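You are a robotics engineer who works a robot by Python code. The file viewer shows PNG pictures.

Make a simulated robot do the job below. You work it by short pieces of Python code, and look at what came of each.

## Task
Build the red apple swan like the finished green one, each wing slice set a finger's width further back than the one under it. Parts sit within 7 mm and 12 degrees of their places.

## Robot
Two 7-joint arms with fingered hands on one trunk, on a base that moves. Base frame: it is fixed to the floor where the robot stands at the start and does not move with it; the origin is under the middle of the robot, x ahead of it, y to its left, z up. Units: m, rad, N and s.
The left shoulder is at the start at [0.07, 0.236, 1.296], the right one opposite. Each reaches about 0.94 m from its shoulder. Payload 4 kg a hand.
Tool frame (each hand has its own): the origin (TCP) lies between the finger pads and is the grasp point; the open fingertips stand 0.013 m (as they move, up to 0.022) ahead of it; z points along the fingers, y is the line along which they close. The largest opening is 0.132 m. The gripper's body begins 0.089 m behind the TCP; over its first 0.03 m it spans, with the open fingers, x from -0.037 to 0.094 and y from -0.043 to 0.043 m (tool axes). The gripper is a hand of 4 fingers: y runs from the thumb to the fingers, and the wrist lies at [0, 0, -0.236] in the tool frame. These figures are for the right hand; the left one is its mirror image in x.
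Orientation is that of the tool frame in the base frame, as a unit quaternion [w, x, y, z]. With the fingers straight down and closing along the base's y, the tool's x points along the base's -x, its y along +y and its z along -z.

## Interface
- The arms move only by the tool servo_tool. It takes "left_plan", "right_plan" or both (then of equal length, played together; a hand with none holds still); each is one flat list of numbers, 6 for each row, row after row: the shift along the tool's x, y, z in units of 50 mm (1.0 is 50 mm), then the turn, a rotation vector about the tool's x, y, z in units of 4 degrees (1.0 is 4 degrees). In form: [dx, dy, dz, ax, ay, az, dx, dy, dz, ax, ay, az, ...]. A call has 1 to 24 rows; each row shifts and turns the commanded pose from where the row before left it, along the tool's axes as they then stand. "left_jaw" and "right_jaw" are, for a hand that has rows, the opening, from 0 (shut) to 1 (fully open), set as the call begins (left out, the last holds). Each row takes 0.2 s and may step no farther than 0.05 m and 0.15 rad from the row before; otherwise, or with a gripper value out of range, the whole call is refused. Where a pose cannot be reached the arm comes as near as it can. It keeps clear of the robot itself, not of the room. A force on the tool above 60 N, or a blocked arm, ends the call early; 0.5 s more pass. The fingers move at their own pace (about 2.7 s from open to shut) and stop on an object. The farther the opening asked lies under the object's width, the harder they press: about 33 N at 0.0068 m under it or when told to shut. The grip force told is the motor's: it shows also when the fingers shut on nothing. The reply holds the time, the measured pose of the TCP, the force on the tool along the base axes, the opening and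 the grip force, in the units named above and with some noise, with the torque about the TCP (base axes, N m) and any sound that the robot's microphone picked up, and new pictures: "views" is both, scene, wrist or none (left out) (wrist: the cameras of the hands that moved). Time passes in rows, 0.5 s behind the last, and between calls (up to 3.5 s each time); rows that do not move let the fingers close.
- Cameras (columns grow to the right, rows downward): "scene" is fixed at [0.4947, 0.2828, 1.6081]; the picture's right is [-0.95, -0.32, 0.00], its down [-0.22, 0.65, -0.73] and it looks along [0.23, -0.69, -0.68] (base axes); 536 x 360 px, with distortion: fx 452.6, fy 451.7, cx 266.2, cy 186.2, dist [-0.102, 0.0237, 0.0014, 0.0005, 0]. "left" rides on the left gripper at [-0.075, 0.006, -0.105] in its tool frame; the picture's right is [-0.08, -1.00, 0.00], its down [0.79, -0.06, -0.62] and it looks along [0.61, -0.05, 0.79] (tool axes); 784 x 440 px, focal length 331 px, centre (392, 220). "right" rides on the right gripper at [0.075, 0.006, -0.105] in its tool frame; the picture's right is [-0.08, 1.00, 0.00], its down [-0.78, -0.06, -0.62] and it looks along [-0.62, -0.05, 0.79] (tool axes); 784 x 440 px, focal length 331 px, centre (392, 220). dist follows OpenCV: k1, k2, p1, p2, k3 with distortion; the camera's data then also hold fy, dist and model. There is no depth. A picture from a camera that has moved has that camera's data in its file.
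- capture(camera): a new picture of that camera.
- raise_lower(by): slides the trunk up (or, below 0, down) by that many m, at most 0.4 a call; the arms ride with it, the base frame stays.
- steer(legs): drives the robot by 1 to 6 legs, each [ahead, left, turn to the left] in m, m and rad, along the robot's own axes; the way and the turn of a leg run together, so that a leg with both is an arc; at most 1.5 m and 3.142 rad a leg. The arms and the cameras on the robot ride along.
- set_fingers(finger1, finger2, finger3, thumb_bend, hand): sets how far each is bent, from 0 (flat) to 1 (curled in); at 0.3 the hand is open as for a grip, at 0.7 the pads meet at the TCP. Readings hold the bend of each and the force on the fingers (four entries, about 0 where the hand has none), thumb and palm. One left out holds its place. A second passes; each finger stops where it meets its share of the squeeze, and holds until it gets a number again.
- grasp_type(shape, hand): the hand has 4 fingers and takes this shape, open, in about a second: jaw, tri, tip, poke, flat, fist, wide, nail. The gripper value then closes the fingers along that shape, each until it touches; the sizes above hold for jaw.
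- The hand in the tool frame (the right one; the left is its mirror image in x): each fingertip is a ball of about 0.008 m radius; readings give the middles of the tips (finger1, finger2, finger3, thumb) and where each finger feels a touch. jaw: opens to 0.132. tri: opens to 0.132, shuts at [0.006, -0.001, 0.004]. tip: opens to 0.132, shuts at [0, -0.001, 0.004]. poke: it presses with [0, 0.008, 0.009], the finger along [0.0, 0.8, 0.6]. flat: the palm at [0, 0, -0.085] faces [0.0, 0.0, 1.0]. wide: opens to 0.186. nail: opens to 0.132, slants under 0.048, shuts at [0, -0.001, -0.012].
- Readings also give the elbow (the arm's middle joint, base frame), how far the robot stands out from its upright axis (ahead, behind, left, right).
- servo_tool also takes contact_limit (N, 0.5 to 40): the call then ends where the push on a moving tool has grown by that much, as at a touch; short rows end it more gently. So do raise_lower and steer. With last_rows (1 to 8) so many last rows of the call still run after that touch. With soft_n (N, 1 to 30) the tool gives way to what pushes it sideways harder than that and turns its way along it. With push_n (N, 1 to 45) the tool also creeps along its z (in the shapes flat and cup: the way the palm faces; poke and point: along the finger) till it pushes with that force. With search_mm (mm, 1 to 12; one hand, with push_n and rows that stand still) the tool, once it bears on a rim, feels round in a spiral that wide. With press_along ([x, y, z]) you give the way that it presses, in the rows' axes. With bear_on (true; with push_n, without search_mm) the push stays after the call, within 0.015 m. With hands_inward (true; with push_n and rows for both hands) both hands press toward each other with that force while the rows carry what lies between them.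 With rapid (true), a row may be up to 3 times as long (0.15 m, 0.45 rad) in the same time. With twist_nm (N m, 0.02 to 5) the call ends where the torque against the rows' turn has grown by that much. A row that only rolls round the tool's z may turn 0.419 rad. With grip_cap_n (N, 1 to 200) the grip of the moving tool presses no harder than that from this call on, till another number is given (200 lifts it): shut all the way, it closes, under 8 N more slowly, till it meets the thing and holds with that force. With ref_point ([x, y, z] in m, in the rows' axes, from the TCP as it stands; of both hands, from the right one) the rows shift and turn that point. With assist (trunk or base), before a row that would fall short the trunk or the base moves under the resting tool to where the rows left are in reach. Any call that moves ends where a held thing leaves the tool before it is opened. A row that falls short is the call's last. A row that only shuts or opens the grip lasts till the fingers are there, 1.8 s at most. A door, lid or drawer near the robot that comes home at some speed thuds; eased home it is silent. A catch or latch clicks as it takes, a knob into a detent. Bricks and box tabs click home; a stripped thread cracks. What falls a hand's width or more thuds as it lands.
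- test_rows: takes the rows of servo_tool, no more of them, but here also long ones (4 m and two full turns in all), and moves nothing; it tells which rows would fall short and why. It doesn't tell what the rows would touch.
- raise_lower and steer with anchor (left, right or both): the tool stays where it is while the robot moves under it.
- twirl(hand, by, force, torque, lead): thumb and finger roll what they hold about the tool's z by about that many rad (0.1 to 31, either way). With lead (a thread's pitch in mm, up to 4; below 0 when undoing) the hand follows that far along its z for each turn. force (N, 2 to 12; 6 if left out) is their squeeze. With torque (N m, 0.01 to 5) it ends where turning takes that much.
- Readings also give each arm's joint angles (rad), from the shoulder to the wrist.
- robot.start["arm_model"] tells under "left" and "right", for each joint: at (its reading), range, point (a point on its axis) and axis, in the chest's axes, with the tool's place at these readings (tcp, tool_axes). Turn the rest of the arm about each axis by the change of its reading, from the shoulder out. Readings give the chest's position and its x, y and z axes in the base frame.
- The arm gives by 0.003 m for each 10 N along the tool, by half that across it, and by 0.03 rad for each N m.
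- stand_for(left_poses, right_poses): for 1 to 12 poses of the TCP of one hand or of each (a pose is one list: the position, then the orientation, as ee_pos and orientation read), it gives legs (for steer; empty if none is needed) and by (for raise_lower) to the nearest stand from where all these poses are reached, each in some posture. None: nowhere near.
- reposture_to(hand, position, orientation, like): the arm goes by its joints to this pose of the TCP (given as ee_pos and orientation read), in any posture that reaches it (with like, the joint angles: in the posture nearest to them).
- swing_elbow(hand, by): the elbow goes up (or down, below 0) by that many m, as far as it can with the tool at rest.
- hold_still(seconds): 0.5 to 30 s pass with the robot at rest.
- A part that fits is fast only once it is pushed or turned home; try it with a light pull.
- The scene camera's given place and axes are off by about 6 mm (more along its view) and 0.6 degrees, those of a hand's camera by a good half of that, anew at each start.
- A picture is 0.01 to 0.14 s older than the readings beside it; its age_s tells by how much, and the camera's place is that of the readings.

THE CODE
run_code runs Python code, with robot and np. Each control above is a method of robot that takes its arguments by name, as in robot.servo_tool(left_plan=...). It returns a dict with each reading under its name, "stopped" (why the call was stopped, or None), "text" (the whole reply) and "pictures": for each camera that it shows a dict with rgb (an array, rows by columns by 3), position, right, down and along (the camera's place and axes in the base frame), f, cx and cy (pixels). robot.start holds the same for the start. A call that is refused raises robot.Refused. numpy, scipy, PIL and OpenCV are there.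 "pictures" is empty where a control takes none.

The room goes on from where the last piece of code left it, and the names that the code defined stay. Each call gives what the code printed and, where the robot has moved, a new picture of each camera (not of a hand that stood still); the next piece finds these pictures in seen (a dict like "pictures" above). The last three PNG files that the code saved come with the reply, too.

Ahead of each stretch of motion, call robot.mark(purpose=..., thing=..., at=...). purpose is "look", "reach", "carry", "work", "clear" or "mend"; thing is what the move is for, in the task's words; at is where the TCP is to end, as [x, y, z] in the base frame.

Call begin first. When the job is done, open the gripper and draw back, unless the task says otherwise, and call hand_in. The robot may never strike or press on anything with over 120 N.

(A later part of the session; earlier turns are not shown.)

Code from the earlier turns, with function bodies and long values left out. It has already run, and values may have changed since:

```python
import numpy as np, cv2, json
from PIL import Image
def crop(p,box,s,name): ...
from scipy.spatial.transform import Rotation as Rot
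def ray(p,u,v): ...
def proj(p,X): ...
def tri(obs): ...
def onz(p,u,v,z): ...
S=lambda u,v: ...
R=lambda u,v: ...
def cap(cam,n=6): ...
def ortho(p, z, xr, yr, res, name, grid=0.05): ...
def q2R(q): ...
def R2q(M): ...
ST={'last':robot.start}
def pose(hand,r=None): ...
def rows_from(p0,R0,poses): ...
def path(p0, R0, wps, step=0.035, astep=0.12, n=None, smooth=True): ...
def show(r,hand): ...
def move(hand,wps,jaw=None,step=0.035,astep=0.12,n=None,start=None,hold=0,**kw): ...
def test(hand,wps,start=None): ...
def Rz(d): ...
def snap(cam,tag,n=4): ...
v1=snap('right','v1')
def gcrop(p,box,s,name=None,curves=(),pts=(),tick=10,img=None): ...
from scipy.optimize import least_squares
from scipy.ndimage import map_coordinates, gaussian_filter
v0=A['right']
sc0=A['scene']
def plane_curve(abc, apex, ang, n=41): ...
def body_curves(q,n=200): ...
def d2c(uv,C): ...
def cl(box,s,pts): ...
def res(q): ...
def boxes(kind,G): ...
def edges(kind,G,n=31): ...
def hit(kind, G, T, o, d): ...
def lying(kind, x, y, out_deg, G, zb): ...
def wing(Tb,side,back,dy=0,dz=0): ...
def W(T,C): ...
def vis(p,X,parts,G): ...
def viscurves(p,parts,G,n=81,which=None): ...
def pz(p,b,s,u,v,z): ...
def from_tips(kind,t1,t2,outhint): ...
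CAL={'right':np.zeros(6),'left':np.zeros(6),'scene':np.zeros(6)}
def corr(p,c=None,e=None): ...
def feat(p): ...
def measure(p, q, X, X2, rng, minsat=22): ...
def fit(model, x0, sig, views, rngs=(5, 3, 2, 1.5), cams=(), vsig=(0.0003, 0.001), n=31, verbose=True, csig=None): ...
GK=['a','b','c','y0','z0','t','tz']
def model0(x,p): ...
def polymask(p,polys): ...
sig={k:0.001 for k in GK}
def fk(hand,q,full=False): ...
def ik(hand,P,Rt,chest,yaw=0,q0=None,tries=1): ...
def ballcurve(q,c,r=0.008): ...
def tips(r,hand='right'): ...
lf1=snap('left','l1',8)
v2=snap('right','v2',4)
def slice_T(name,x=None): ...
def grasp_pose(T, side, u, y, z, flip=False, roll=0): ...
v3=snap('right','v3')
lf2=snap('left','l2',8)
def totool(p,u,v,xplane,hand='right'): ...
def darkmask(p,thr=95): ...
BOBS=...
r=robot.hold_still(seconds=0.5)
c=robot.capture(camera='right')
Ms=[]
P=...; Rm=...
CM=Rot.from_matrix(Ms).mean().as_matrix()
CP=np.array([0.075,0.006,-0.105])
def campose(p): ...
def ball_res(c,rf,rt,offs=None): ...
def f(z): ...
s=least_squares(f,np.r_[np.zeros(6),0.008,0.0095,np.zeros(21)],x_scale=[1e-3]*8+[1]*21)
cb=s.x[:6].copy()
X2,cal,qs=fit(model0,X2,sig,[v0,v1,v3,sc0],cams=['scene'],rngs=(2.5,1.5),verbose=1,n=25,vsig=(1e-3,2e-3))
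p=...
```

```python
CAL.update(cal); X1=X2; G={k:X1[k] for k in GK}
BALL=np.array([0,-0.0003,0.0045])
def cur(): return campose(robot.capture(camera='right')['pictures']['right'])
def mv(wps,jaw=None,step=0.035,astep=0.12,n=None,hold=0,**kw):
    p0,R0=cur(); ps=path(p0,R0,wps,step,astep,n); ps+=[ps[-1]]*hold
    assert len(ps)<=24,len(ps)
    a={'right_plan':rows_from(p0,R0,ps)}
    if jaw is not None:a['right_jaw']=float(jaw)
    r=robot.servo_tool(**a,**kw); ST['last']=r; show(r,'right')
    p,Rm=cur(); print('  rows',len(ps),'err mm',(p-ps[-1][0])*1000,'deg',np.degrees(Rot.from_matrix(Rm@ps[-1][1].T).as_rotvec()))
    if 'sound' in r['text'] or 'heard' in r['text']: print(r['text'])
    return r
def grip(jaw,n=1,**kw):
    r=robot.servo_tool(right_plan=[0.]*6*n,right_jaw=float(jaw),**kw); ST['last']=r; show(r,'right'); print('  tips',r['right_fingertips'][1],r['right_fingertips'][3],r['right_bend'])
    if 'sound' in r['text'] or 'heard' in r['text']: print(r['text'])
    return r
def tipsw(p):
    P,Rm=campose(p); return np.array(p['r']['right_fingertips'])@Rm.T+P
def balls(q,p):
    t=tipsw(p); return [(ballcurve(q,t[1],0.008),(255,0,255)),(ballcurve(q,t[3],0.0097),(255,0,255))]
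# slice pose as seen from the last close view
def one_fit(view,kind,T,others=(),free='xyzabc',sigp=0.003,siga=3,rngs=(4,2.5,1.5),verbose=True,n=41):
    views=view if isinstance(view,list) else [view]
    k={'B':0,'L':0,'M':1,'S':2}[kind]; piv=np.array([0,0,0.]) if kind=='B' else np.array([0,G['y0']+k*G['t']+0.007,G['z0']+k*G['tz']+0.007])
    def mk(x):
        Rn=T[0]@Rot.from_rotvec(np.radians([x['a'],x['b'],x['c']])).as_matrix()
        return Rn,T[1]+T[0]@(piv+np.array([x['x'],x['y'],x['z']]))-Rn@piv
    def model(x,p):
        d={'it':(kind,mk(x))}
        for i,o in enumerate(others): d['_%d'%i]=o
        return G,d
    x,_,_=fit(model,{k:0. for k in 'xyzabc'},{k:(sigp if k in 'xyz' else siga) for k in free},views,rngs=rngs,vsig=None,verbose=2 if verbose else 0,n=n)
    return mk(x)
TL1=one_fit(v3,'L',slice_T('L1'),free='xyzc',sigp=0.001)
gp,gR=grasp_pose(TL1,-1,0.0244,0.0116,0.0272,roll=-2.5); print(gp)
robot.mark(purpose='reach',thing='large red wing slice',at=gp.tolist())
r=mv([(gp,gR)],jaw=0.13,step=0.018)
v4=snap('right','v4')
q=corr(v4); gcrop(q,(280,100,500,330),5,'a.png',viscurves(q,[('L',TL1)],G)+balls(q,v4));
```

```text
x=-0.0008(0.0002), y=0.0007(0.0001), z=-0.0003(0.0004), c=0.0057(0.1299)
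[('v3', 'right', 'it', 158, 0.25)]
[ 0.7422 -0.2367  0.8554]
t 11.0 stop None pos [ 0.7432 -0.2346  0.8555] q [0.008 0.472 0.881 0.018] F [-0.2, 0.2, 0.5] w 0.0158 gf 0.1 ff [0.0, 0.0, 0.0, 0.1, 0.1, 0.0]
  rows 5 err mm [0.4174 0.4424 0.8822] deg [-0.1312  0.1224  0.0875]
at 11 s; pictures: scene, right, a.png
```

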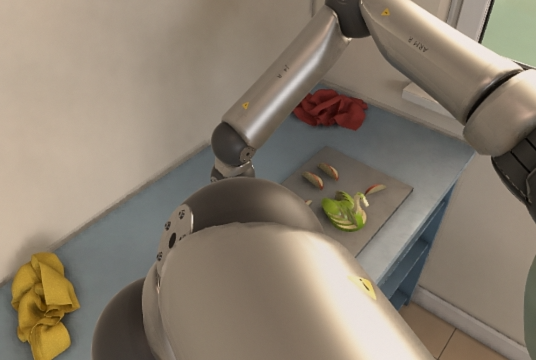

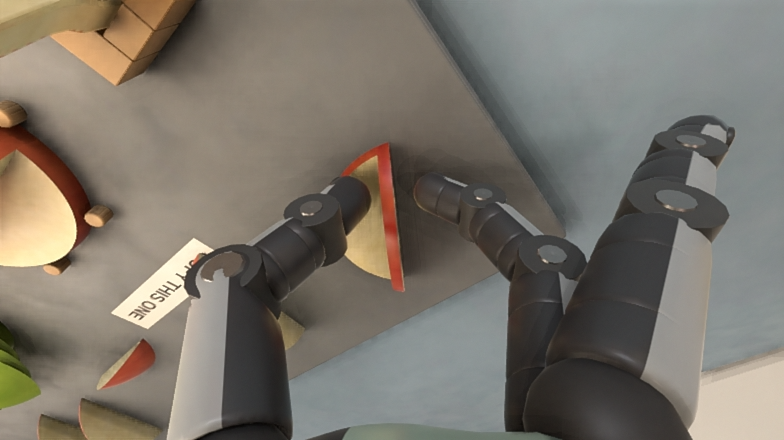

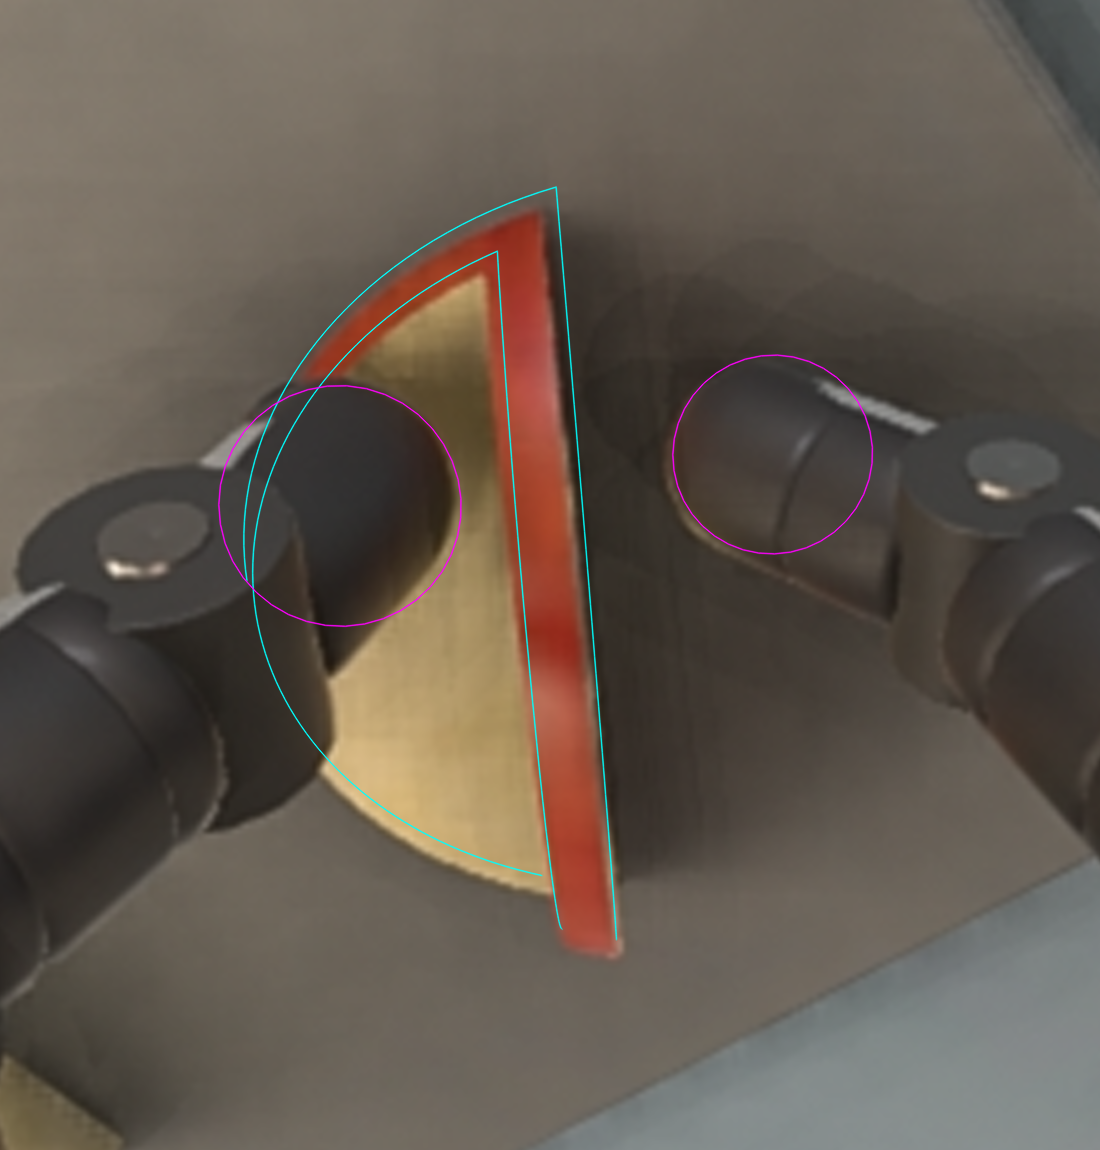

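```python
def rel(T0,T1):
    return T0[0].T@(T1[1]-T0[1])*1000,np.degrees(Rot.from_matrix(T0[0].T@T1[0]).as_rotvec())
def inpart(T,X): return (np.atleast_2d(X)-T[1])@T[0]*1000
def linkmask(p,grow=0.002):
    q=corr(p); P,Rm=campose(p); t=np.array(p['r']['right_fingertips']); m=np.zeros(p['rgb'].shape[:2],np.uint8)
    for tip,sg,r0 in ((t[1],1,0.008),(t[3],-1,0.0097)):
        dip=tip+([0,0.016,-0.017] if sg>0 else [0,-0.0125,-0.0195]); pip=np.array([0,sg*0.043,-0.044]); mcp=np.array([0,sg*0.035,-0.09])
        for a,b,ra,rb in ((tip,dip,r0,r0+0.003),(dip,pip,r0+0.005,r0+0.006),(pip,mcp,r0+0.007,r0+0.007)):
            pts=np.vstack([proj(q,ballcurve(q,P+Rm@a,ra+grow)),proj(q,ballcurve(q,P+Rm@b,rb+grow))])
            cv2.fillConvexPoly(m,cv2.convexHull(np.clip(pts,-2000,3000).astype(np.int32)),1)
    cv2.fillPoly(m,[np.array([(515,440),(545,300),(610,200),(670,112),(745,112),(740,230),(700,440)],np.int32)],1)
    return m>0
v4['mask']=linkmask(v4,0.001)
T=one_fit(v4,'L',TL1,rngs=(7,4,2.5,1.5)); print(rel(TL1,T)); print('tips in slice frame',inpart(T,tipsw(v4))[[1,3]])
Tb=model0(X1,v1)[1]['B'][1]
q=corr(v4); gcrop(q,(0,90,500,440),3,'a.png',viscurves(q,[('L',T)],G)+viscurves(q,list(model0(X1,v1)[1].values()),G,which=[0,1,5,6,7,12]));
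print(pose('right')[0]-campose(v4)[0],v4['age_s'])
```

```text
x=-0.0026(0.0005), y=0.0007(0.0001), z=-0.0007(0.0008), a=0.7790(0.1696), b=1.2189(0.6969), c=0.9085(0.0995)
[('v4', 'right', 'it', 135, 0.17)]
(array([-2.68  ,  0.919 , -0.9241]), array([0.779 , 1.2189, 0.9085]))
tips in slice frame [[26.9096 -7.5766 29.1045]
 [26.6934 27.5194 29.7954]]
[ 0.0006  0.0017 -0.0008] 0.031
at 11 s; pictures: a.png
```

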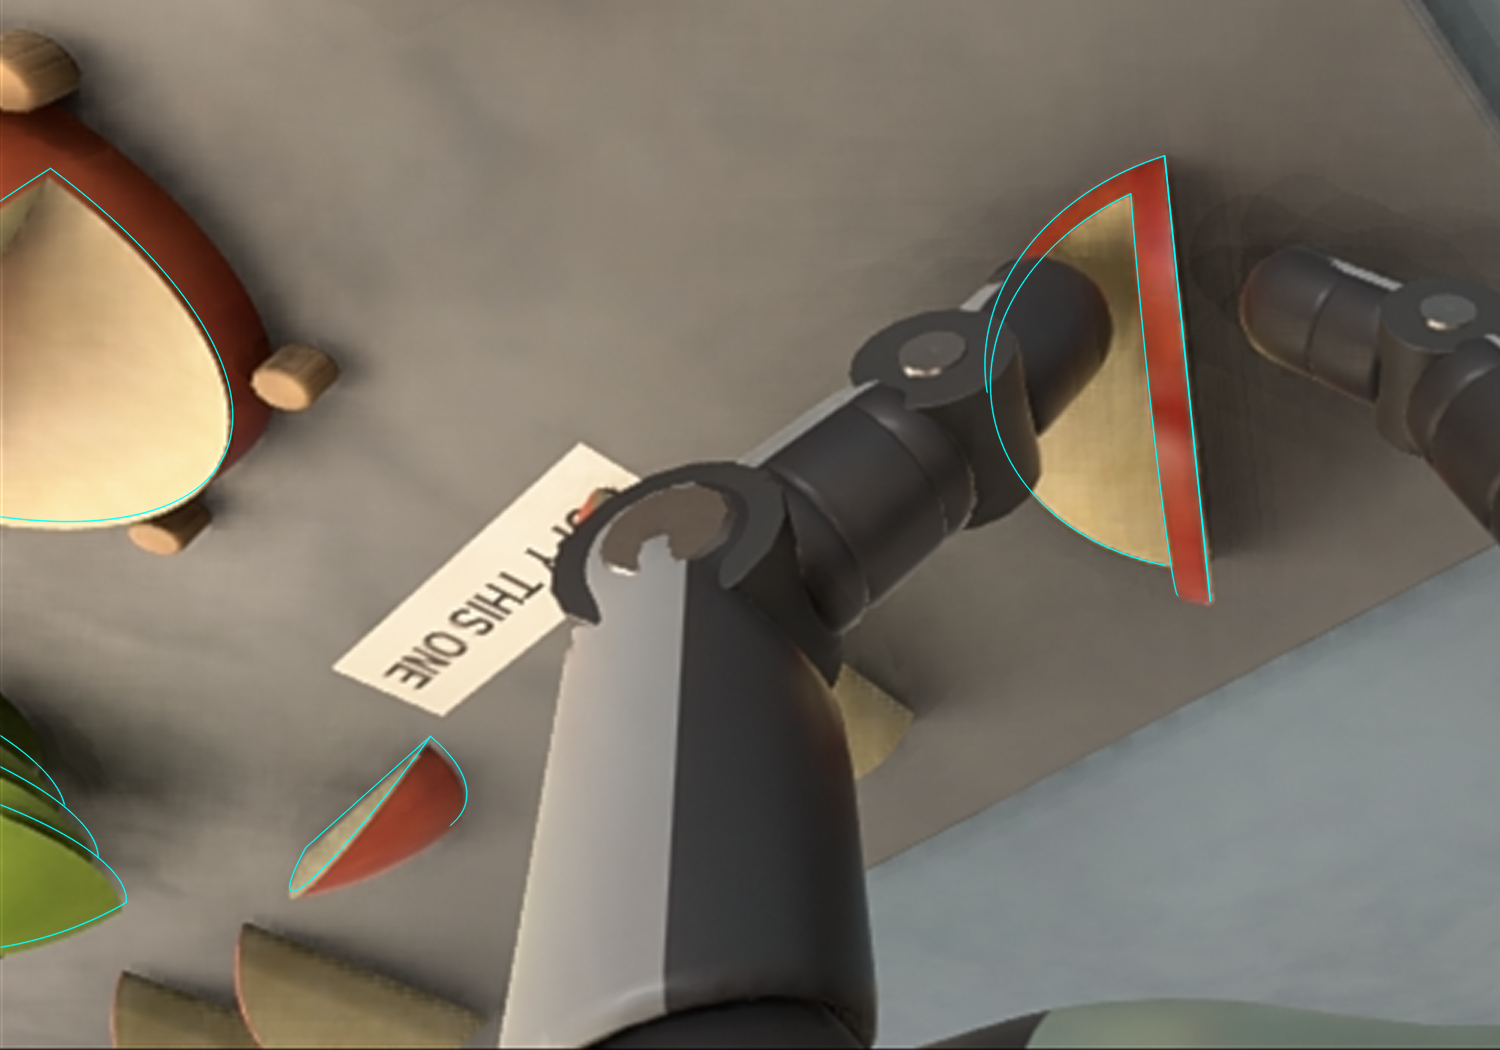

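```python
WORLD=dict(model0(X1,v1)[1])
def localize(p,world=None,rngs=(6,3.5,2,1.5),vs=(0.002,0.004),verbose=True,skip=()):
    world=world or WORLD
    p['skip']=list(skip)
    x,_,qs=fit(lambda x,v:(G,world),{}, {},[p],rngs=rngs,vsig=vs,verbose=2 if verbose else 0,n=31)
    q=qs[0]; q0=corr(p); M0=np.stack([q0['right'],q0['down'],q0['along']],1); M1=np.stack([q['right'],q['down'],q['along']],1)
    dR=M1@M0.T; P,Rm=campose(p); Pt=q['position']+dR@(P-q0['position'])
    p['q']=q; p['true']=(Pt,dR@Rm)
    print('TCP true-reported mm',(Pt-P)*1000,'deg',np.degrees(Rot.from_matrix(dR).as_rotvec()))
    return p['true']
Pt,Rt=localize(v4)
print('tips',inpart(WORLD['L1'][1],np.array(v4['r']['right_fingertips'])@Rt.T+Pt)[[1,3]])
gcrop(v4['q'],(0,90,500,440),3,'a.png',viscurves(v4['q'],list(WORLD.values()),G));
```

```text
[('v4', 'right', 'B', 25, 0.87), ('v4', 'right', 'gL-1', 4, 0.24), ('v4', 'right', 'gM-1', 8, 0.11), ('v4', 'right', 'gS-1', 20, 0.11), ('v4', 'right', 'L1', 79, 0.46), ('v4', 'right', 'L2', 2, 0.18), ('v4', 'right', 'M1', 15, 0.54), ('v4', 'right', 'M2', 1, 1.42), ('v4', 'right', 'S1', 22, 0.31)]
TCP true-reported mm [-0.0705  2.1836 -0.6077] deg [0.2711 0.3008 0.0653]
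tips [[26.044  -7.0531 26.5796]
 [25.2395 28.0194 27.8144]]
at 11 s; pictures: a.png
```

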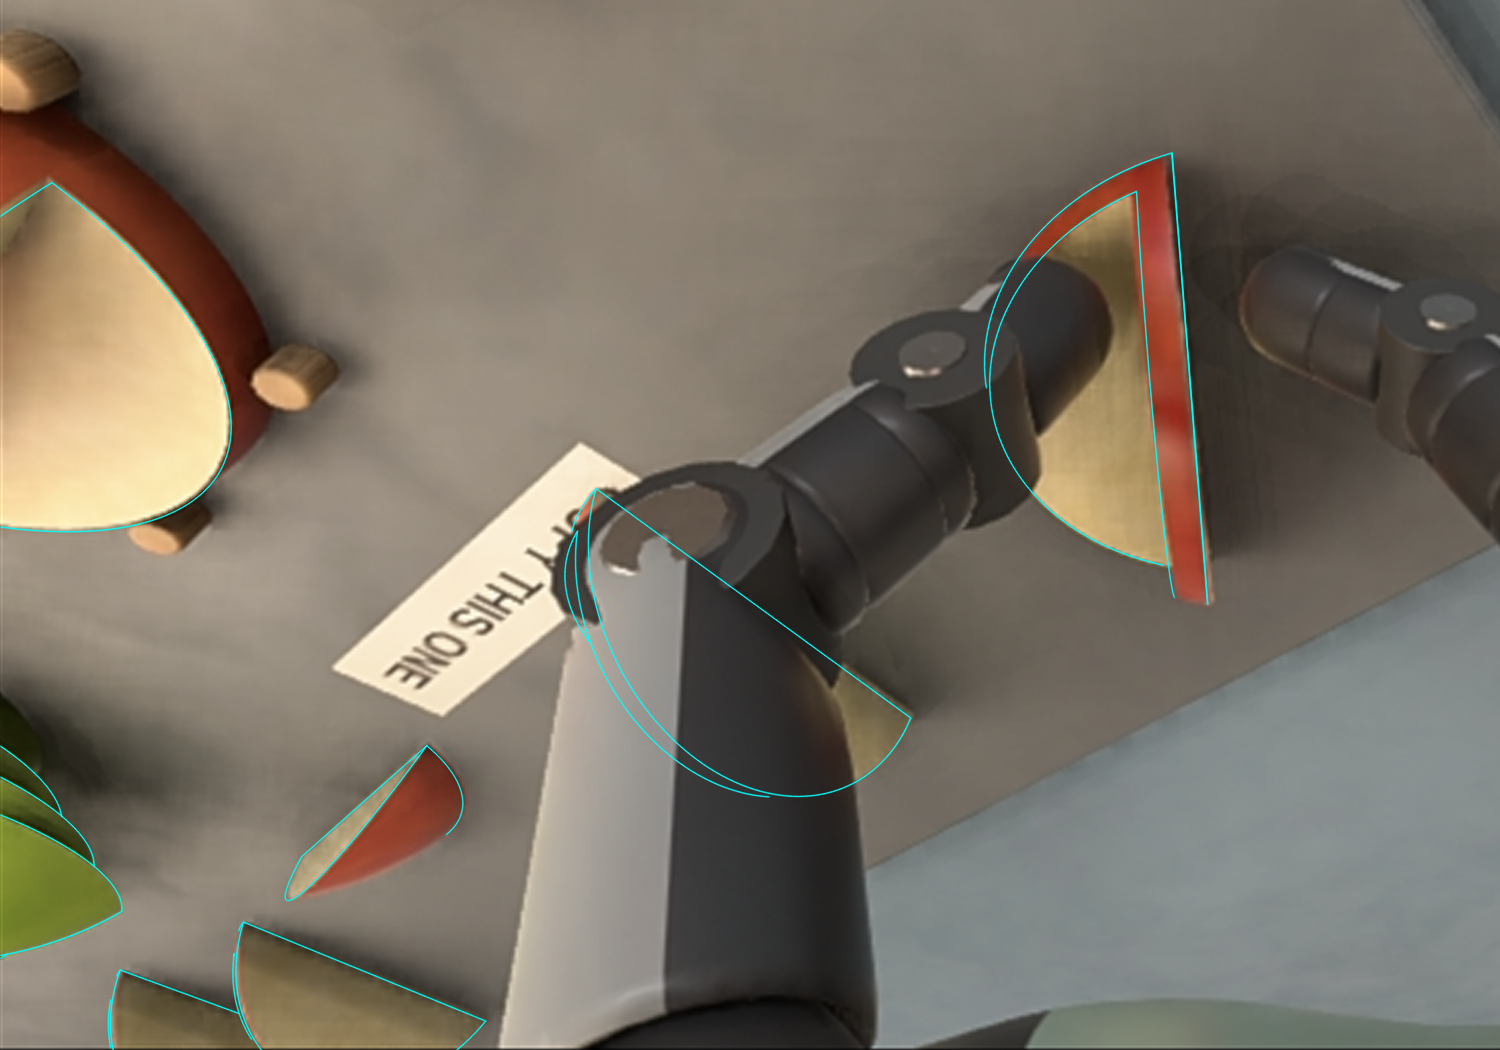

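```python
P,Rm=cur(); d=TL1[0]@np.array([-0.0018,0.0014,-0.001])
r=robot.servo_tool(right_plan=rows_from(P,Rm,[(P+d,Rm)]*5),right_jaw=0.0,grip_cap_n=5); ST['last']=r; show(r,'right'); print(r['right_fingertips'],r['right_bend'])
v5=snap('right','v5'); v5['mask']=linkmask(v5,0.001)
T=one_fit(v5,'L',TL1,rngs=(8,4,2.5,1.5)); print(rel(TL1,T)); print('tips in slice frame',inpart(T,tipsw(v5))[[1,3]])
q=corr(v5); gcrop(q,(280,100,500,330),5,'a.png',viscurves(q,[('L',T)],G)+balls(q,v5));
```

```text
t 12.5 stop None pos [ 0.7422 -0.2374  0.8552] q [0.008 0.472 0.881 0.018] F [-0.5, 0.5, 0.1] w 0.0 gf 4.9 ff [0.0, 4.3, 0.1, 0.0, 4.7, 0.0]
[[0.0234, 0.0945, -0.0056], [0.0, 0.0066, 0.0052], [-0.0228, 0.0943, -0.0055], [0.0, -0.0095, 0.003]] [0.1, 0.7, 0.1, 0.69]
x=-0.0056(0.0008), y=0.0029(0.0001), z=-0.0059(0.0012), a=0.6387(0.2211), b=2.2384(1.0376), c=0.1633(0.1241)
[('v5', 'right', 'it', 109, 0.38)]
(array([-6.1901,  3.0381, -6.0662]), array([0.6387, 2.2384, 0.1633]))
tips in slice frame [[28.0515  3.6551 32.7807]
 [28.0333 19.8481 34.1363]]
at 12 s; pictures: scene, right, a.png
```

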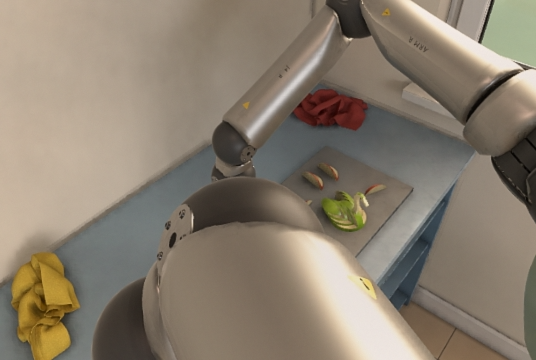

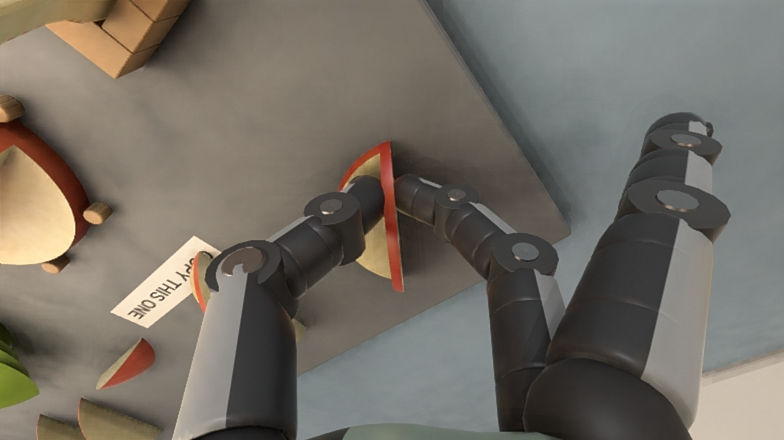

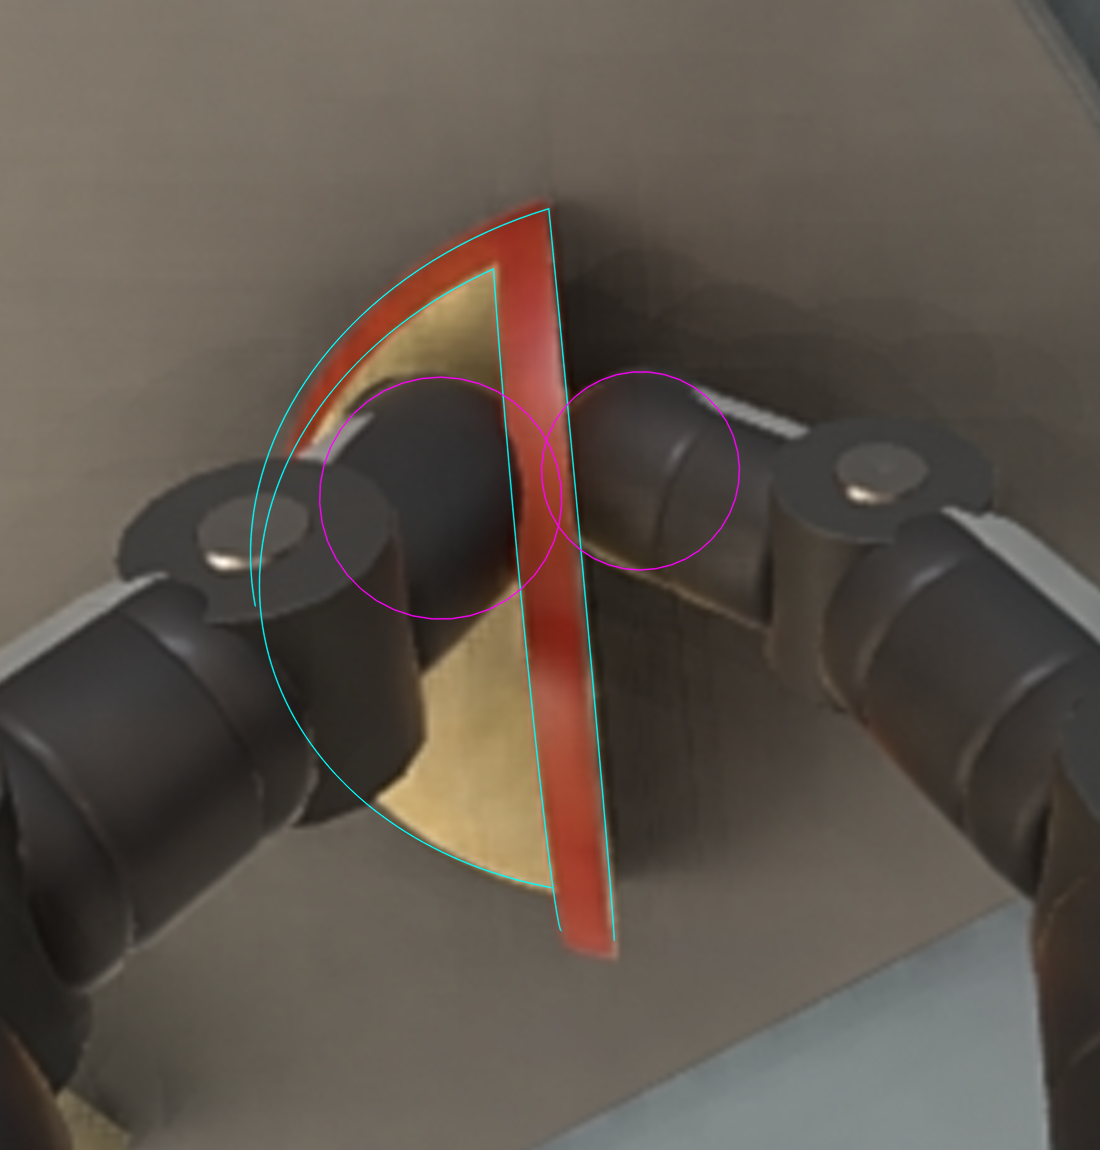

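```python
Tb=WORLD['B'][1]
robot.mark(purpose='carry',thing='large red wing slice',at=[0.587,-0.361,0.875])
P,Rm=cur()
r=mv([(P+[0,0,0.03],Rm)],step=0.012); print(r['right_fingertips'])
v6=snap('right','v6'); v6['mask']=linkmask(v6,0.001)
a=gcrop(v5,(300,120,460,310),4); b=gcrop(v6,(300,120,460,310),4); Image.fromarray(np.hstack([a,b])).save('a.png')
```

```text
t 13.8 stop None pos [ 0.7427 -0.2372  0.8849] q [0.009 0.473 0.881 0.019] F [-0.2, 0.0, 0.7] w 0.0 gf 5.5 ff [0.0, 3.9, 0.0, 0.0, 4.6, 0.0]
  rows 5 err mm [-0.0438  2.1291  0.1854] deg [0.1589 0.0558 0.0531]
[[0.0233, 0.0822, 0.0014], [-0.0004, 0.007, 0.0056], [-0.0236, 0.0832, 0.0011], [0.0, -0.0095, 0.003]]
at 14 s; pictures: scene, right, a.png
```

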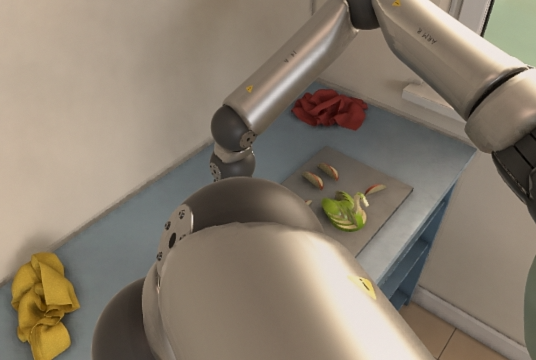

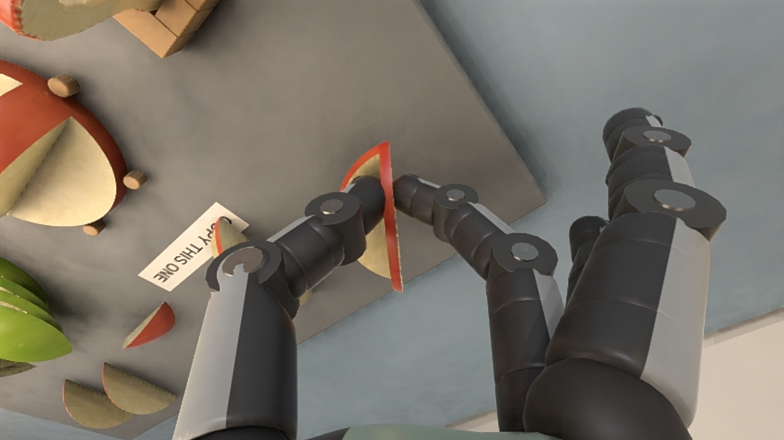

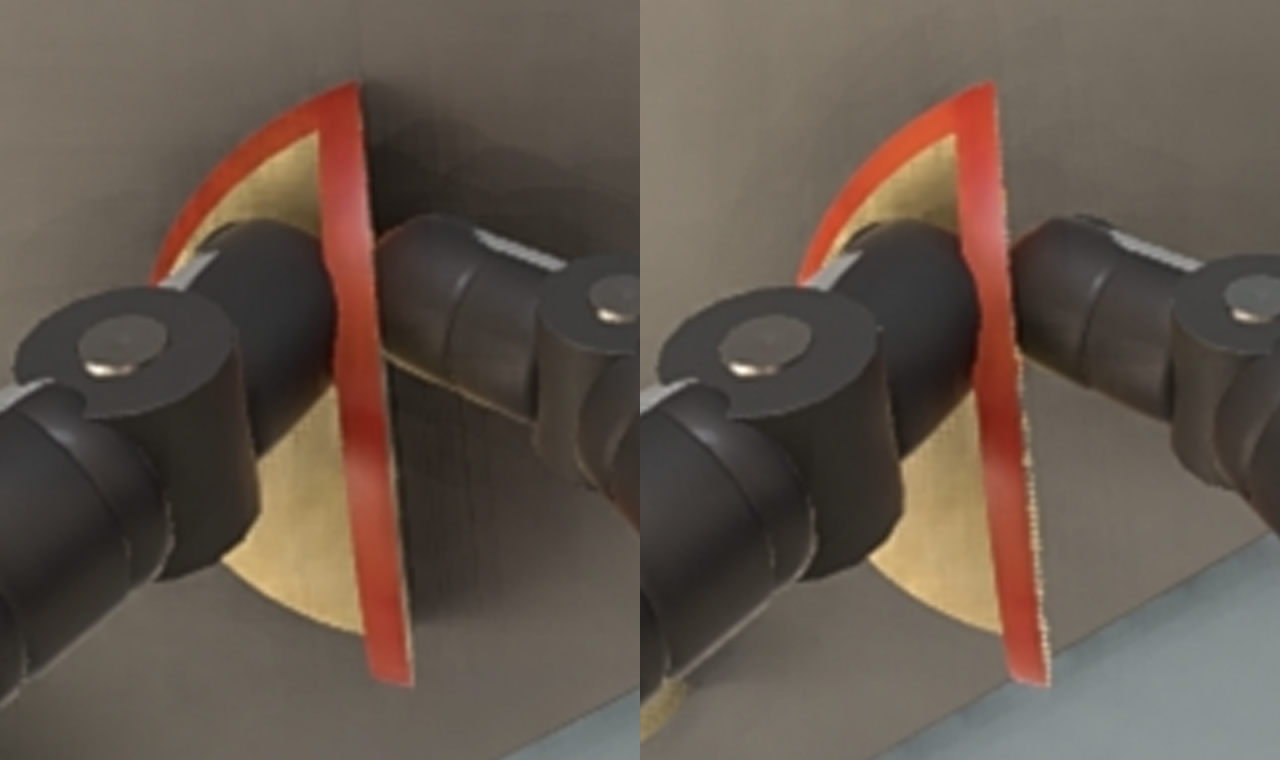

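```python
W2={k:v for k,v in WORLD.items() if k!='L1'}
for p in (v3,v4,v5,v6):
    Pt,Rt=localize(p,W2,verbose=False); pe,Re=pose('right',p['r'])
    print(p['tag'],'true',Pt,'true-ee',(Pt-pe)*1000,np.degrees(Rot.from_matrix(Rt@Re.T).as_rotvec()),'ee-cam',(pe-campose(p)[0])*1000,'chest',p['r']['chest position'])
print(ST['last']['right_bend'])
def Tmul(A_,B_): return A_[0]@B_[0],A_[0]@B_[1]+A_[1]
def Tinv(A_): return A_[0].T,-A_[0].T@A_[1]
def TT(PR): return PR[1],PR[0]
H0=Tmul(Tinv(TT(v5['true'])),WORLD['L1'][1])
def inhand(p,kind,H0,rngs=(5,3,2,1.5),sigp=0.0015,siga=2):
    Tc=TT(campose(p)); p['skip']=[]; T=one_fit(p,kind,Tmul(Tc,H0),rngs=rngs,sigp=sigp,siga=siga)
    H=Tmul(Tinv(Tc),T); print('change',rel(H0,H),'tips',inpart(H,np.array(p['r']['right_fingertips']))[[1,3]].round(1).tolist())
    return H,T
H,T=inhand(v6,'L',H0)
q=corr(v6); gcrop(q,(300,120,460,310),6,'a.png',viscurves(q,[('L',T)],G)+balls(q,v6));
```

```text
TCP true-reported mm [0.0246 1.0716 0.9769] deg [ 0.2292 -0.1392  0.0454]
v3 true [ 0.7437 -0.2365  0.9082] true-ee [-0.6148 -0.8621  1.444 ] [ 0.218  -0.1252  0.0416] ee-cam [ 0.6394  1.9337 -0.4671] chest [0.1409, 0.0006, 1.2965]
TCP true-reported mm [-0.5553 -0.0781 -1.5935] deg [0.126  0.1309 0.0384]
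v4 true [ 0.7421 -0.2364  0.8547] true-ee [-1.1361 -1.7597 -0.796 ] [-0.0062 -0.0453  0.0116] ee-cam [ 0.5807  1.6816 -0.7975] chest [0.1409, 0.0005, 1.2965]
TCP true-reported mm [ 0.3039 -0.6182 -0.7849] deg [0.0698 0.1213 0.1145]
v5 true [ 0.7418 -0.2394  0.8535] true-ee [-0.4208 -1.9722 -1.7207] [-0.0253 -0.0659  0.0297] ee-cam [0.7247 1.3541 0.9359] chest [0.1408, 0.0004, 1.2965]
TCP true-reported mm [ 0.7042 -1.2332 -0.2607] deg [ 0.0164 -0.0458  0.0622]
v6 true [ 0.7421 -0.2379  0.8842] true-ee [-0.5644 -0.6582 -0.7112] [ 0.0323 -0.024   0.1325] ee-cam [ 1.2686 -0.575   0.4505] chest [0.1407, 0.0004, 1.2965]
[0.21, 0.71, 0.21, 0.7]
x=-0.0003(0.0006), y=-0.0011(0.0002), z=0.0016(0.0010), a=-0.0053(0.4809), b=2.4110(0.7617), c=0.3466(0.2280)
[('v6', 'right', 'it', 53, 0.18)]
change (array([-0.864 , -1.0743,  1.5883]), array([-0.0053,  2.411 ,  0.3466])) tips [[21.2, 7.7, 23.5], [21.5, 24.3, 25.5]]
at 14 s; pictures: a.png
```

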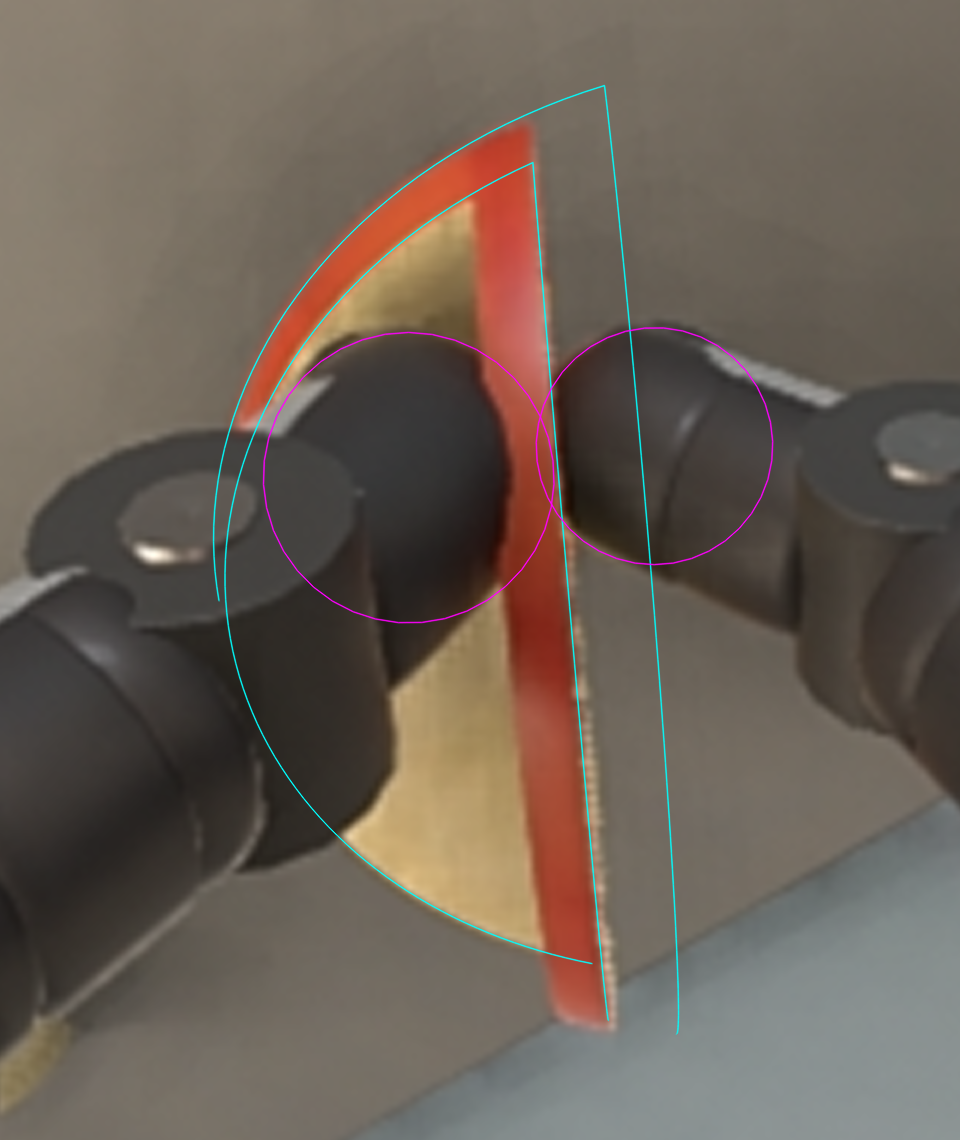

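```python
def hit2(kind,G,T,o,d):
    Rm,p=T; o=(o-p)@Rm; d=d@Rm; s=np.array([G['a'],G['b'],G['c']])
    oo=o/s; dd=d/s; Aq=(dd*dd).sum(-1); Bq=(oo*dd).sum(-1); Cq=(oo*oo).sum(-1)-1; D=Bq*Bq-Aq*Cq
    ok=D>0; sq=np.sqrt(np.maximum(D,0)); e0=(-Bq-sq)/Aq; e1=(-Bq+sq)/Aq
    best=np.full(len(d),np.inf)
    for (ya,yb,za,zb) in boxes(kind,G):
        t0,t1=e0.copy(),e1.copy()
        for ax,lo,hi in ((1,ya,yb),(2,za,zb)):
            da=np.where(np.abs(d[:,ax])<1e-9,1e-9,d[:,ax]); u=(lo-o[...,ax])/da; v=(hi-o[...,ax])/da
            t0=np.maximum(t0,np.minimum(u,v)); t1=np.minimum(t1,np.maximum(u,v))
        best=np.where(ok&(t1>t0),np.minimum(best,t0),best)
    return best,np.abs(best-e0)<1e-7
def rays(q,uv):
    x=(uv[:,0]-q['cx'])/q['f']; y=(uv[:,1]-q['cy'])/q.get('fy',q['f'])
    if 'dist' in q:
        K=np.array([[q['f'],0,q['cx']],[0,q['fy'],q['cy']],[0,0,1]]); x,y=cv2.undistortPoints(uv[:,None].astype(float),K,np.array(q['dist']))[:,0].T
    d=x[:,None]*q['right']+y[:,None]*q['down']+q['along']; return d/np.linalg.norm(d,axis=1)[:,None]
def labels(q,uv,parts,G):
    d=rays(q,uv); best=np.full(len(d),np.inf); lab=np.zeros(len(d),int)
    for name,(kind,T) in parts.items():
        t,sk=hit2(kind,G,T,np.array(q['position']),d); m=t<best; best[m]=t[m]
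        lab[m]=np.where(sk[m],3 if name.lstrip('_')[0] in 'gG' else 1,2)
    return lab
def contour(kind,G,T,q,n=90):
    r=(G['a']+G['b']+G['c'])/3; C=ballcurve(q,T[1],r); c=C[:-1].mean(0); u=C[0]-c; w=np.cross((T[1]-q['position'])/np.linalg.norm(T[1]-q['position']),u)
    t=np.linspace(0,2*np.pi,n,endpoint=False)[:,None]; X=c+np.cos(t)*u+np.sin(t)*w; X2=c+np.cos(t+.01)*u+np.sin(t+.01)*w
    L=(X-T[1])@T[0]; m=np.zeros(n,bool)
    for ya,yb,za,zb in boxes(kind,G): m|=(L[:,1]>ya+5e-4)&(L[:,1]<yb-5e-4)&(L[:,2]>za+5e-4)&(L[:,2]<zb-5e-4)
    return X[m],X2[m]
def probs(prof):
    L,a,b=prof[...,0],prof[...,1],prof[...,2]; k=(L+16)/70
    a=a/k; b=b/k
    red=np.clip((a-10)/28,0,1.2); gr=np.clip((-a-5)/14,0,1.2); fl=np.clip((b-12)/14,0,1)*np.clip(1-red-gr,0,1)
    return np.stack([np.clip(1-red-gr-fl,0,1),red,fl,gr],-1)
def measure2(p,q,X,X2,rng,parts,G):
    lab=feat(p); uv=proj(q,X); t=proj(q,X2)-uv; t/=np.linalg.norm(t,axis=1)[:,None]+1e-12; nn=np.stack([-t[:,1],t[:,0]],1)
    la=labels(q,uv-0.4*nn,parts,G); lb=labels(q,uv+0.4*nn,parts,G)
    clean=(la==labels(q,uv-1.6*nn,parts,G))&(lb==labels(q,uv+1.6*nn,parts,G))
    s=np.arange(-rng-1.5,rng+1.51,0.25); H,Wd=lab.shape[:2]; prof=0; r=np.arange(len(X))
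    for o in (-0.8,0,0.8):
        pts=uv[:,None]+s[None,:,None]*nn[:,None]+o*t[:,None]
        prof=prof+np.stack([map_coordinates(lab[...,k],[pts[...,1],pts[...,0]],order=1,mode='nearest') for k in range(3)],-1)/3
    pr=probs(prof); pa=pr[r,:,la]; pb=pr[r,:,lb]
    sc=np.minimum(pa[:,:-12]-pa[:,12:],pb[:,12:]-pb[:,:-12]); sg=s[6:-6]
    i=np.argmax(sc*np.exp(-0.5*(sg/(rng*1.2))**2),1); q0=sc[r,i]
    dv=prof[r,i+12]-prof[r,i]; dv*=[1.0,0.6,0.5]
    g=((prof[:,4:]-prof[:,:-4])*dv[:,None]).sum(2); s2=s[2:-2]
    wgt=np.maximum(g,0)**2*(np.abs(s2[None]-sg[i][:,None])<=1.5); off=(wgt*s2).sum(1)/(wgt.sum(1)+1e-9)
    ok=(la!=lb)&clean&(q0>0.22)&(np.abs(off)<rng+0.5)&(uv[:,0]>3)&(uv[:,0]<Wd-4)&(uv[:,1]>3)&(uv[:,1]<H-4)
    out=uv+off[:,None]*nn
    if p.get('mask') is not None:
        for w in (uv,out): ok&=~p['mask'][np.clip(w[:,1].astype(int),0,H-1),np.clip(w[:,0].astype(int),0,Wd-1)]
    return ok,out,nn
def fit(model,x0,sig,views,rngs=(5,3,2,1.5),cams=(),vsig=(3e-4,1e-3),n=31,verbose=True,csig=None,extra=None):
    keys=list(sig); x=dict(x0); nk=len(keys); z=np.zeros(nk+6*len(cams)+(6*len(views) if vsig else 0))
    cs={'scene':[.006,.006,.009,.01,.01,.01],'right':[.003,.003,.004,.006,.006,.006],'left':[.003,.003,.004,.006,.006,.006]}
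    if csig: cs.update(csig)
    scale=np.r_[[sig[k] for k in keys],np.ravel([cs[c] for c in cams]),np.tile([vsig[0]]*3+[vsig[1]]*3,len(views)) if vsig else []]
    for i,c in enumerate(cams): z[nk+6*i:nk+6*i+6]=CAL[c]/cs[c]
    def unpack(z):
        y=z*scale; x=dict(x0)
        for i,k in enumerate(keys): x[k]=x0[k]+y[i]
        cal=dict(CAL)
        for i,c in enumerate(cams): cal[c]=y[nk+6*i:nk+6*i+6]
        o=nk+6*len(cams)
        qs=[corr(p,cal[p['cam']],y[o+6*j:o+6*j+6] if vsig else None) for j,p in enumerate(views)]
        for p,q in zip(views,qs): p['_q']=q
        return x,cal,qs
    for rng in rngs:
        x,cal,qs=unpack(z); M=[]
        for j,(p,q) in enumerate(zip(views,qs)):
            Gx,parts=model(x,p); pl=list(parts.values()); m={}
            for name,(kind,T) in parts.items():
                if name.startswith('_') or name in p.get('skip',()): continue
                E=edges(kind,Gx,n); X=W(T,np.concatenate([e[1:-1] for e in E])); X2=W(T,np.concatenate([e[2:] for e in E]))
                if ((X-q['position'])@q['along']).min()<0.02: continue
                Xc,Xc2=contour(kind,Gx,T,q,3*n); ne=len(X); X=np.vstack([X,Xc]); X2=np.vstack([X2,Xc2])
                ok,uv,nn=measure2(p,q,X,X2,rng,parts,Gx); v=vis(q,X,pl,Gx); v[ne:]=vis(q,Xc+(Xc-T[1])*0.006,pl,Gx); ok&=v
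                if ok.sum(): m[name]=(ok[:ne],uv[ok],nn[ok],(Xc[ok[ne:]]-T[1])/((Gx['a']+Gx['b']+Gx['c'])/3))
            M.append(m)
        def res(z,split=False):
            x,cal,qs=unpack(z); out=[]; info=[]; cache={}
            for p,q,m in zip(views,qs,M):
                Gx,parts=model(x,p)
                for name,(ok,uv,nn,dc) in m.items():
                    kind,T=parts[name]
                    if kind not in cache: cache[kind]=np.concatenate([e[1:-1] for e in edges(kind,Gx,n)])
                    X=np.vstack([W(T,cache[kind][ok]),T[1]+dc*(Gx['a']+Gx['b']+Gx['c'])/3])
                    e=((proj(q,X)-uv)*nn).sum(1); info.append((p['tag'],name,len(e),round(float(np.median(np.abs(e))),2)))
                    c=max(0.5,rng/3); e=e/c; out.append(np.sign(e)*np.sqrt(np.log1p(e*e))*0.7*c/0.5)
            if split: return info
            return np.concatenate(out+[z]+([extra(x,cal)] if extra else []))
        s=least_squares(res,z,max_nfev=10); z=s.x
    x,cal,qs=unpack(z)
    sd=np.sqrt(np.diag(np.linalg.inv(s.jac.T@s.jac)))*scale
    if verbose:
        if keys: print(', '.join('%s=%.4f(%.4f)'%(k,x[k],sd[i]) for i,k in enumerate(keys)))
        for i,c in enumerate(cams): print(c,cal[c],sd[nk+6*i:nk+6*i+6])
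        if verbose>1: print(res(z,True))
    return x,cal,qs
def one_fit(view,kind,T,others={},free='xyzabc',sigp=0.003,siga=3,rngs=(4,2.5,1.5),verbose=True,n=41,useq=False):
    views=view if isinstance(view,list) else [view]
    k={'B':0,'L':0,'M':1,'S':2}[kind]; piv=np.array([0,0,0.]) if kind=='B' else np.array([0,G['y0']+k*G['t']+0.007,G['z0']+k*G['tz']+0.007])
    def mk(x):
        Rn=T[0]@Rot.from_rotvec(np.radians([x['a'],x['b'],x['c']])).as_matrix()
        return Rn,T[1]+T[0]@(piv+np.array([x['x'],x['y'],x['z']]))-Rn@piv
    def model(x,p):
        d={'it':(kind,mk(x))}
        for i,o in others.items(): d['_'+i]=o
        return G,d
    x,_,_=fit(model,{k:0. for k in 'xyzabc'},{k:(sigp if k in 'xyz' else siga) for k in free},views,rngs=rngs,vsig=None,verbose=2 if verbose else 0,n=n)
    return mk(x)
H0b=(H0[0],H0[1]+H0[0]@[0,0.003,0])
H,T=inhand(v6,'L',H0b,rngs=(7,4,2.5,1.5),sigp=0.002)
q=corr(v6); gcrop(q,(300,120,460,310),6,'a.png',viscurves(q,[('L',T)],G)+balls(q,v6));
H5,T5=inhand(v5,'L',H0b,rngs=(7,4,2.5,1.5),sigp=0.002)
```

```text
x=-0.0038(0.0007), y=0.0007(0.0002), z=-0.0018(0.0010), a=1.3780(0.5777), b=-1.7016(0.9199), c=0.7238(0.2597)
[('v6', 'it', 59, 0.55)]
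change (array([-3.1471,  1.1275, -2.217 ]), array([ 1.378 , -1.7016,  0.7238])) tips [[25.2, 3.0, 25.6], [25.8, 19.6, 27.1]]
x=-0.0040(0.0006), y=-0.0002(0.0002), z=-0.0019(0.0008), a=-0.8344(0.5179), b=-0.0227(0.7050), c=1.0330(0.2472)
[('v5', 'it', 74, 0.41)]
change (array([-3.6954, -0.4637, -1.7047]), array([-0.8344, -0.0227,  1.033 ])) tips [[25.4, 3.8, 26.3], [25.6, 20.0, 28.1]]
at 14 s; pictures: a.png
```

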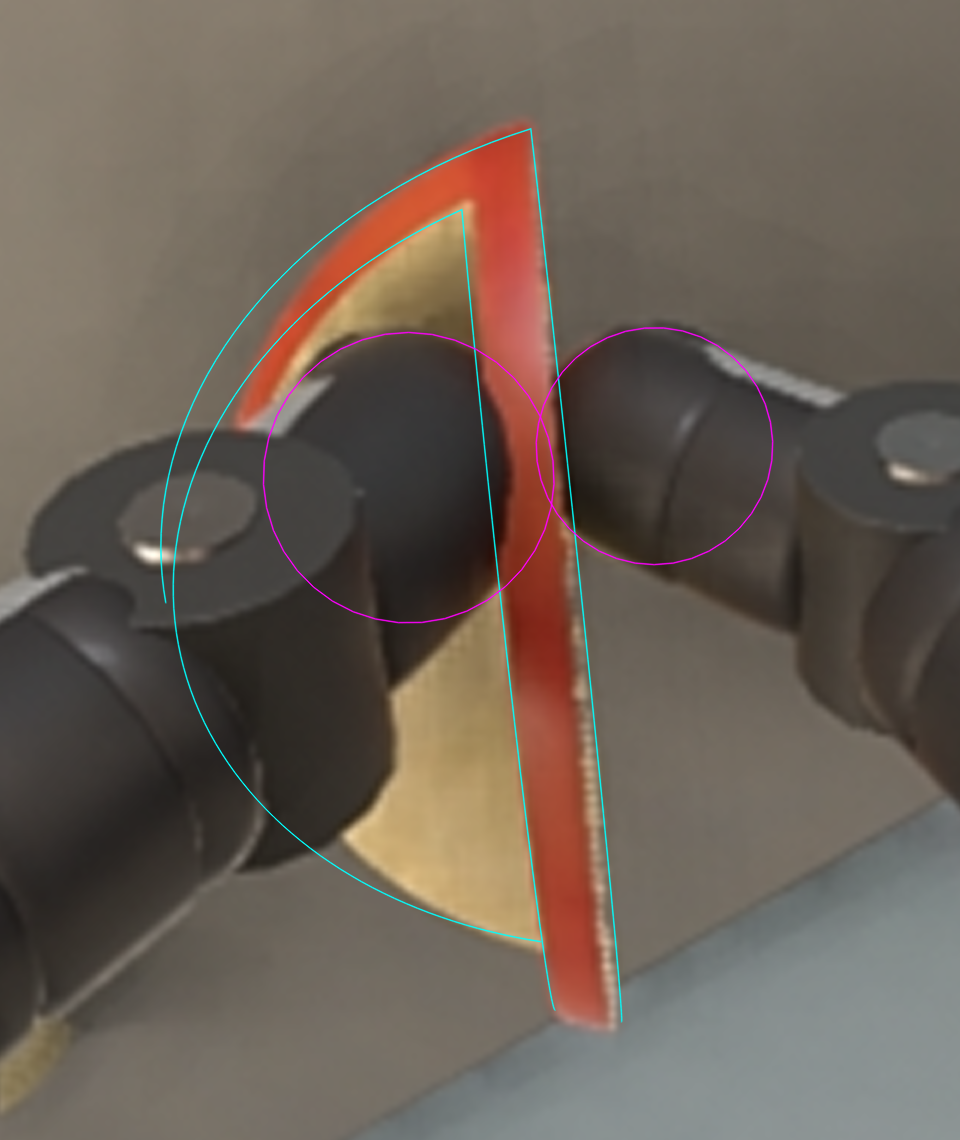

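```python
for p in (v4,v5,v6):
    p['mask']=polymask(p,[[(300,200),(345,183),(362,173),(378,178),(386,200),(384,220),(365,238),(362,258),(345,268),(300,300)],[(394,180),(420,170),(480,190),(470,240),(396,210)]]) if p is not v4 else polymask(p,[[(290,200),(325,183),(345,173),(365,178),(373,200),(368,220),(350,236),(348,255),(330,268),(290,300)]])
H,T=inhand(v6,'L',H,rngs=(10,7,4,2.5,1.5),sigp=0.004,siga=6)
q=corr(v6); a=gcrop(q,(320,130,430,300),6,None,viscurves(q,[('L',T)],G)+balls(q,v6))
H5,T5=inhand(v5,'L',H,rngs=(7,4,2.5,1.5),sigp=0.004,siga=6)
q=corr(v5); b=gcrop(q,(320,130,430,300),6,None,viscurves(q,[('L',T5)],G)+balls(q,v5))
print(rel(WORLD['L1'][1],Tmul(TT(v5['true']),H5)))
H4,T4=inhand(v4,'L',H5,rngs=(7,4,2.5,1.5),sigp=0.004,siga=6);print(rel(WORLD['L1'][1],Tmul(TT(v4['true']),H4)))
Image.fromarray(np.hstack([a,b])).save('a.png')
```

```text
x=-0.0089(0.0009), y=0.0004(0.0001), z=-0.0129(0.0014), a=-0.5732(0.2225), b=8.0305(1.3322), c=-0.7981(0.1011)
[('v6', 'it', 126, 0.31)]
change (array([-11.3255,   0.276 , -12.5705]), array([-0.5732,  8.0305, -0.7981])) tips [[30.8, 2.8, 42.9], [30.9, 19.4, 44.7]]
x=0.0019(0.0005), y=-0.0008(0.0001), z=0.0035(0.0011), a=-0.6123(0.1765), b=-0.2080(0.9758), c=0.4857(0.1090)
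[('v5', 'it', 127, 0.24)]
change (array([ 2.0669, -0.9492,  3.6674]), array([-0.6123, -0.208 ,  0.4857])) tips [[29.2, 3.5, 39.6], [29.2, 19.6, 41.1]]
(array([-11.6406,   3.5732, -11.7057]), array([0.1786, 6.1228, 0.5302]))
x=0.0038(0.0004), y=0.0001(0.0000), z=0.0086(0.0008), a=0.5159(0.1577), b=-5.0050(0.6919), c=0.6166(0.0947)
[('v4', 'it', 136, 0.14)]
change (array([5.4237, 0.2691, 8.5425]), array([ 0.5159, -5.005 ,  0.6166])) tips [[26.7, -7.5, 28.8], [26.6, 27.6, 29.5]]
(array([-2.9724,  1.9821, -2.5787]), array([0.7559, 1.0917, 1.0918]))
at 14 s; pictures: a.png
```

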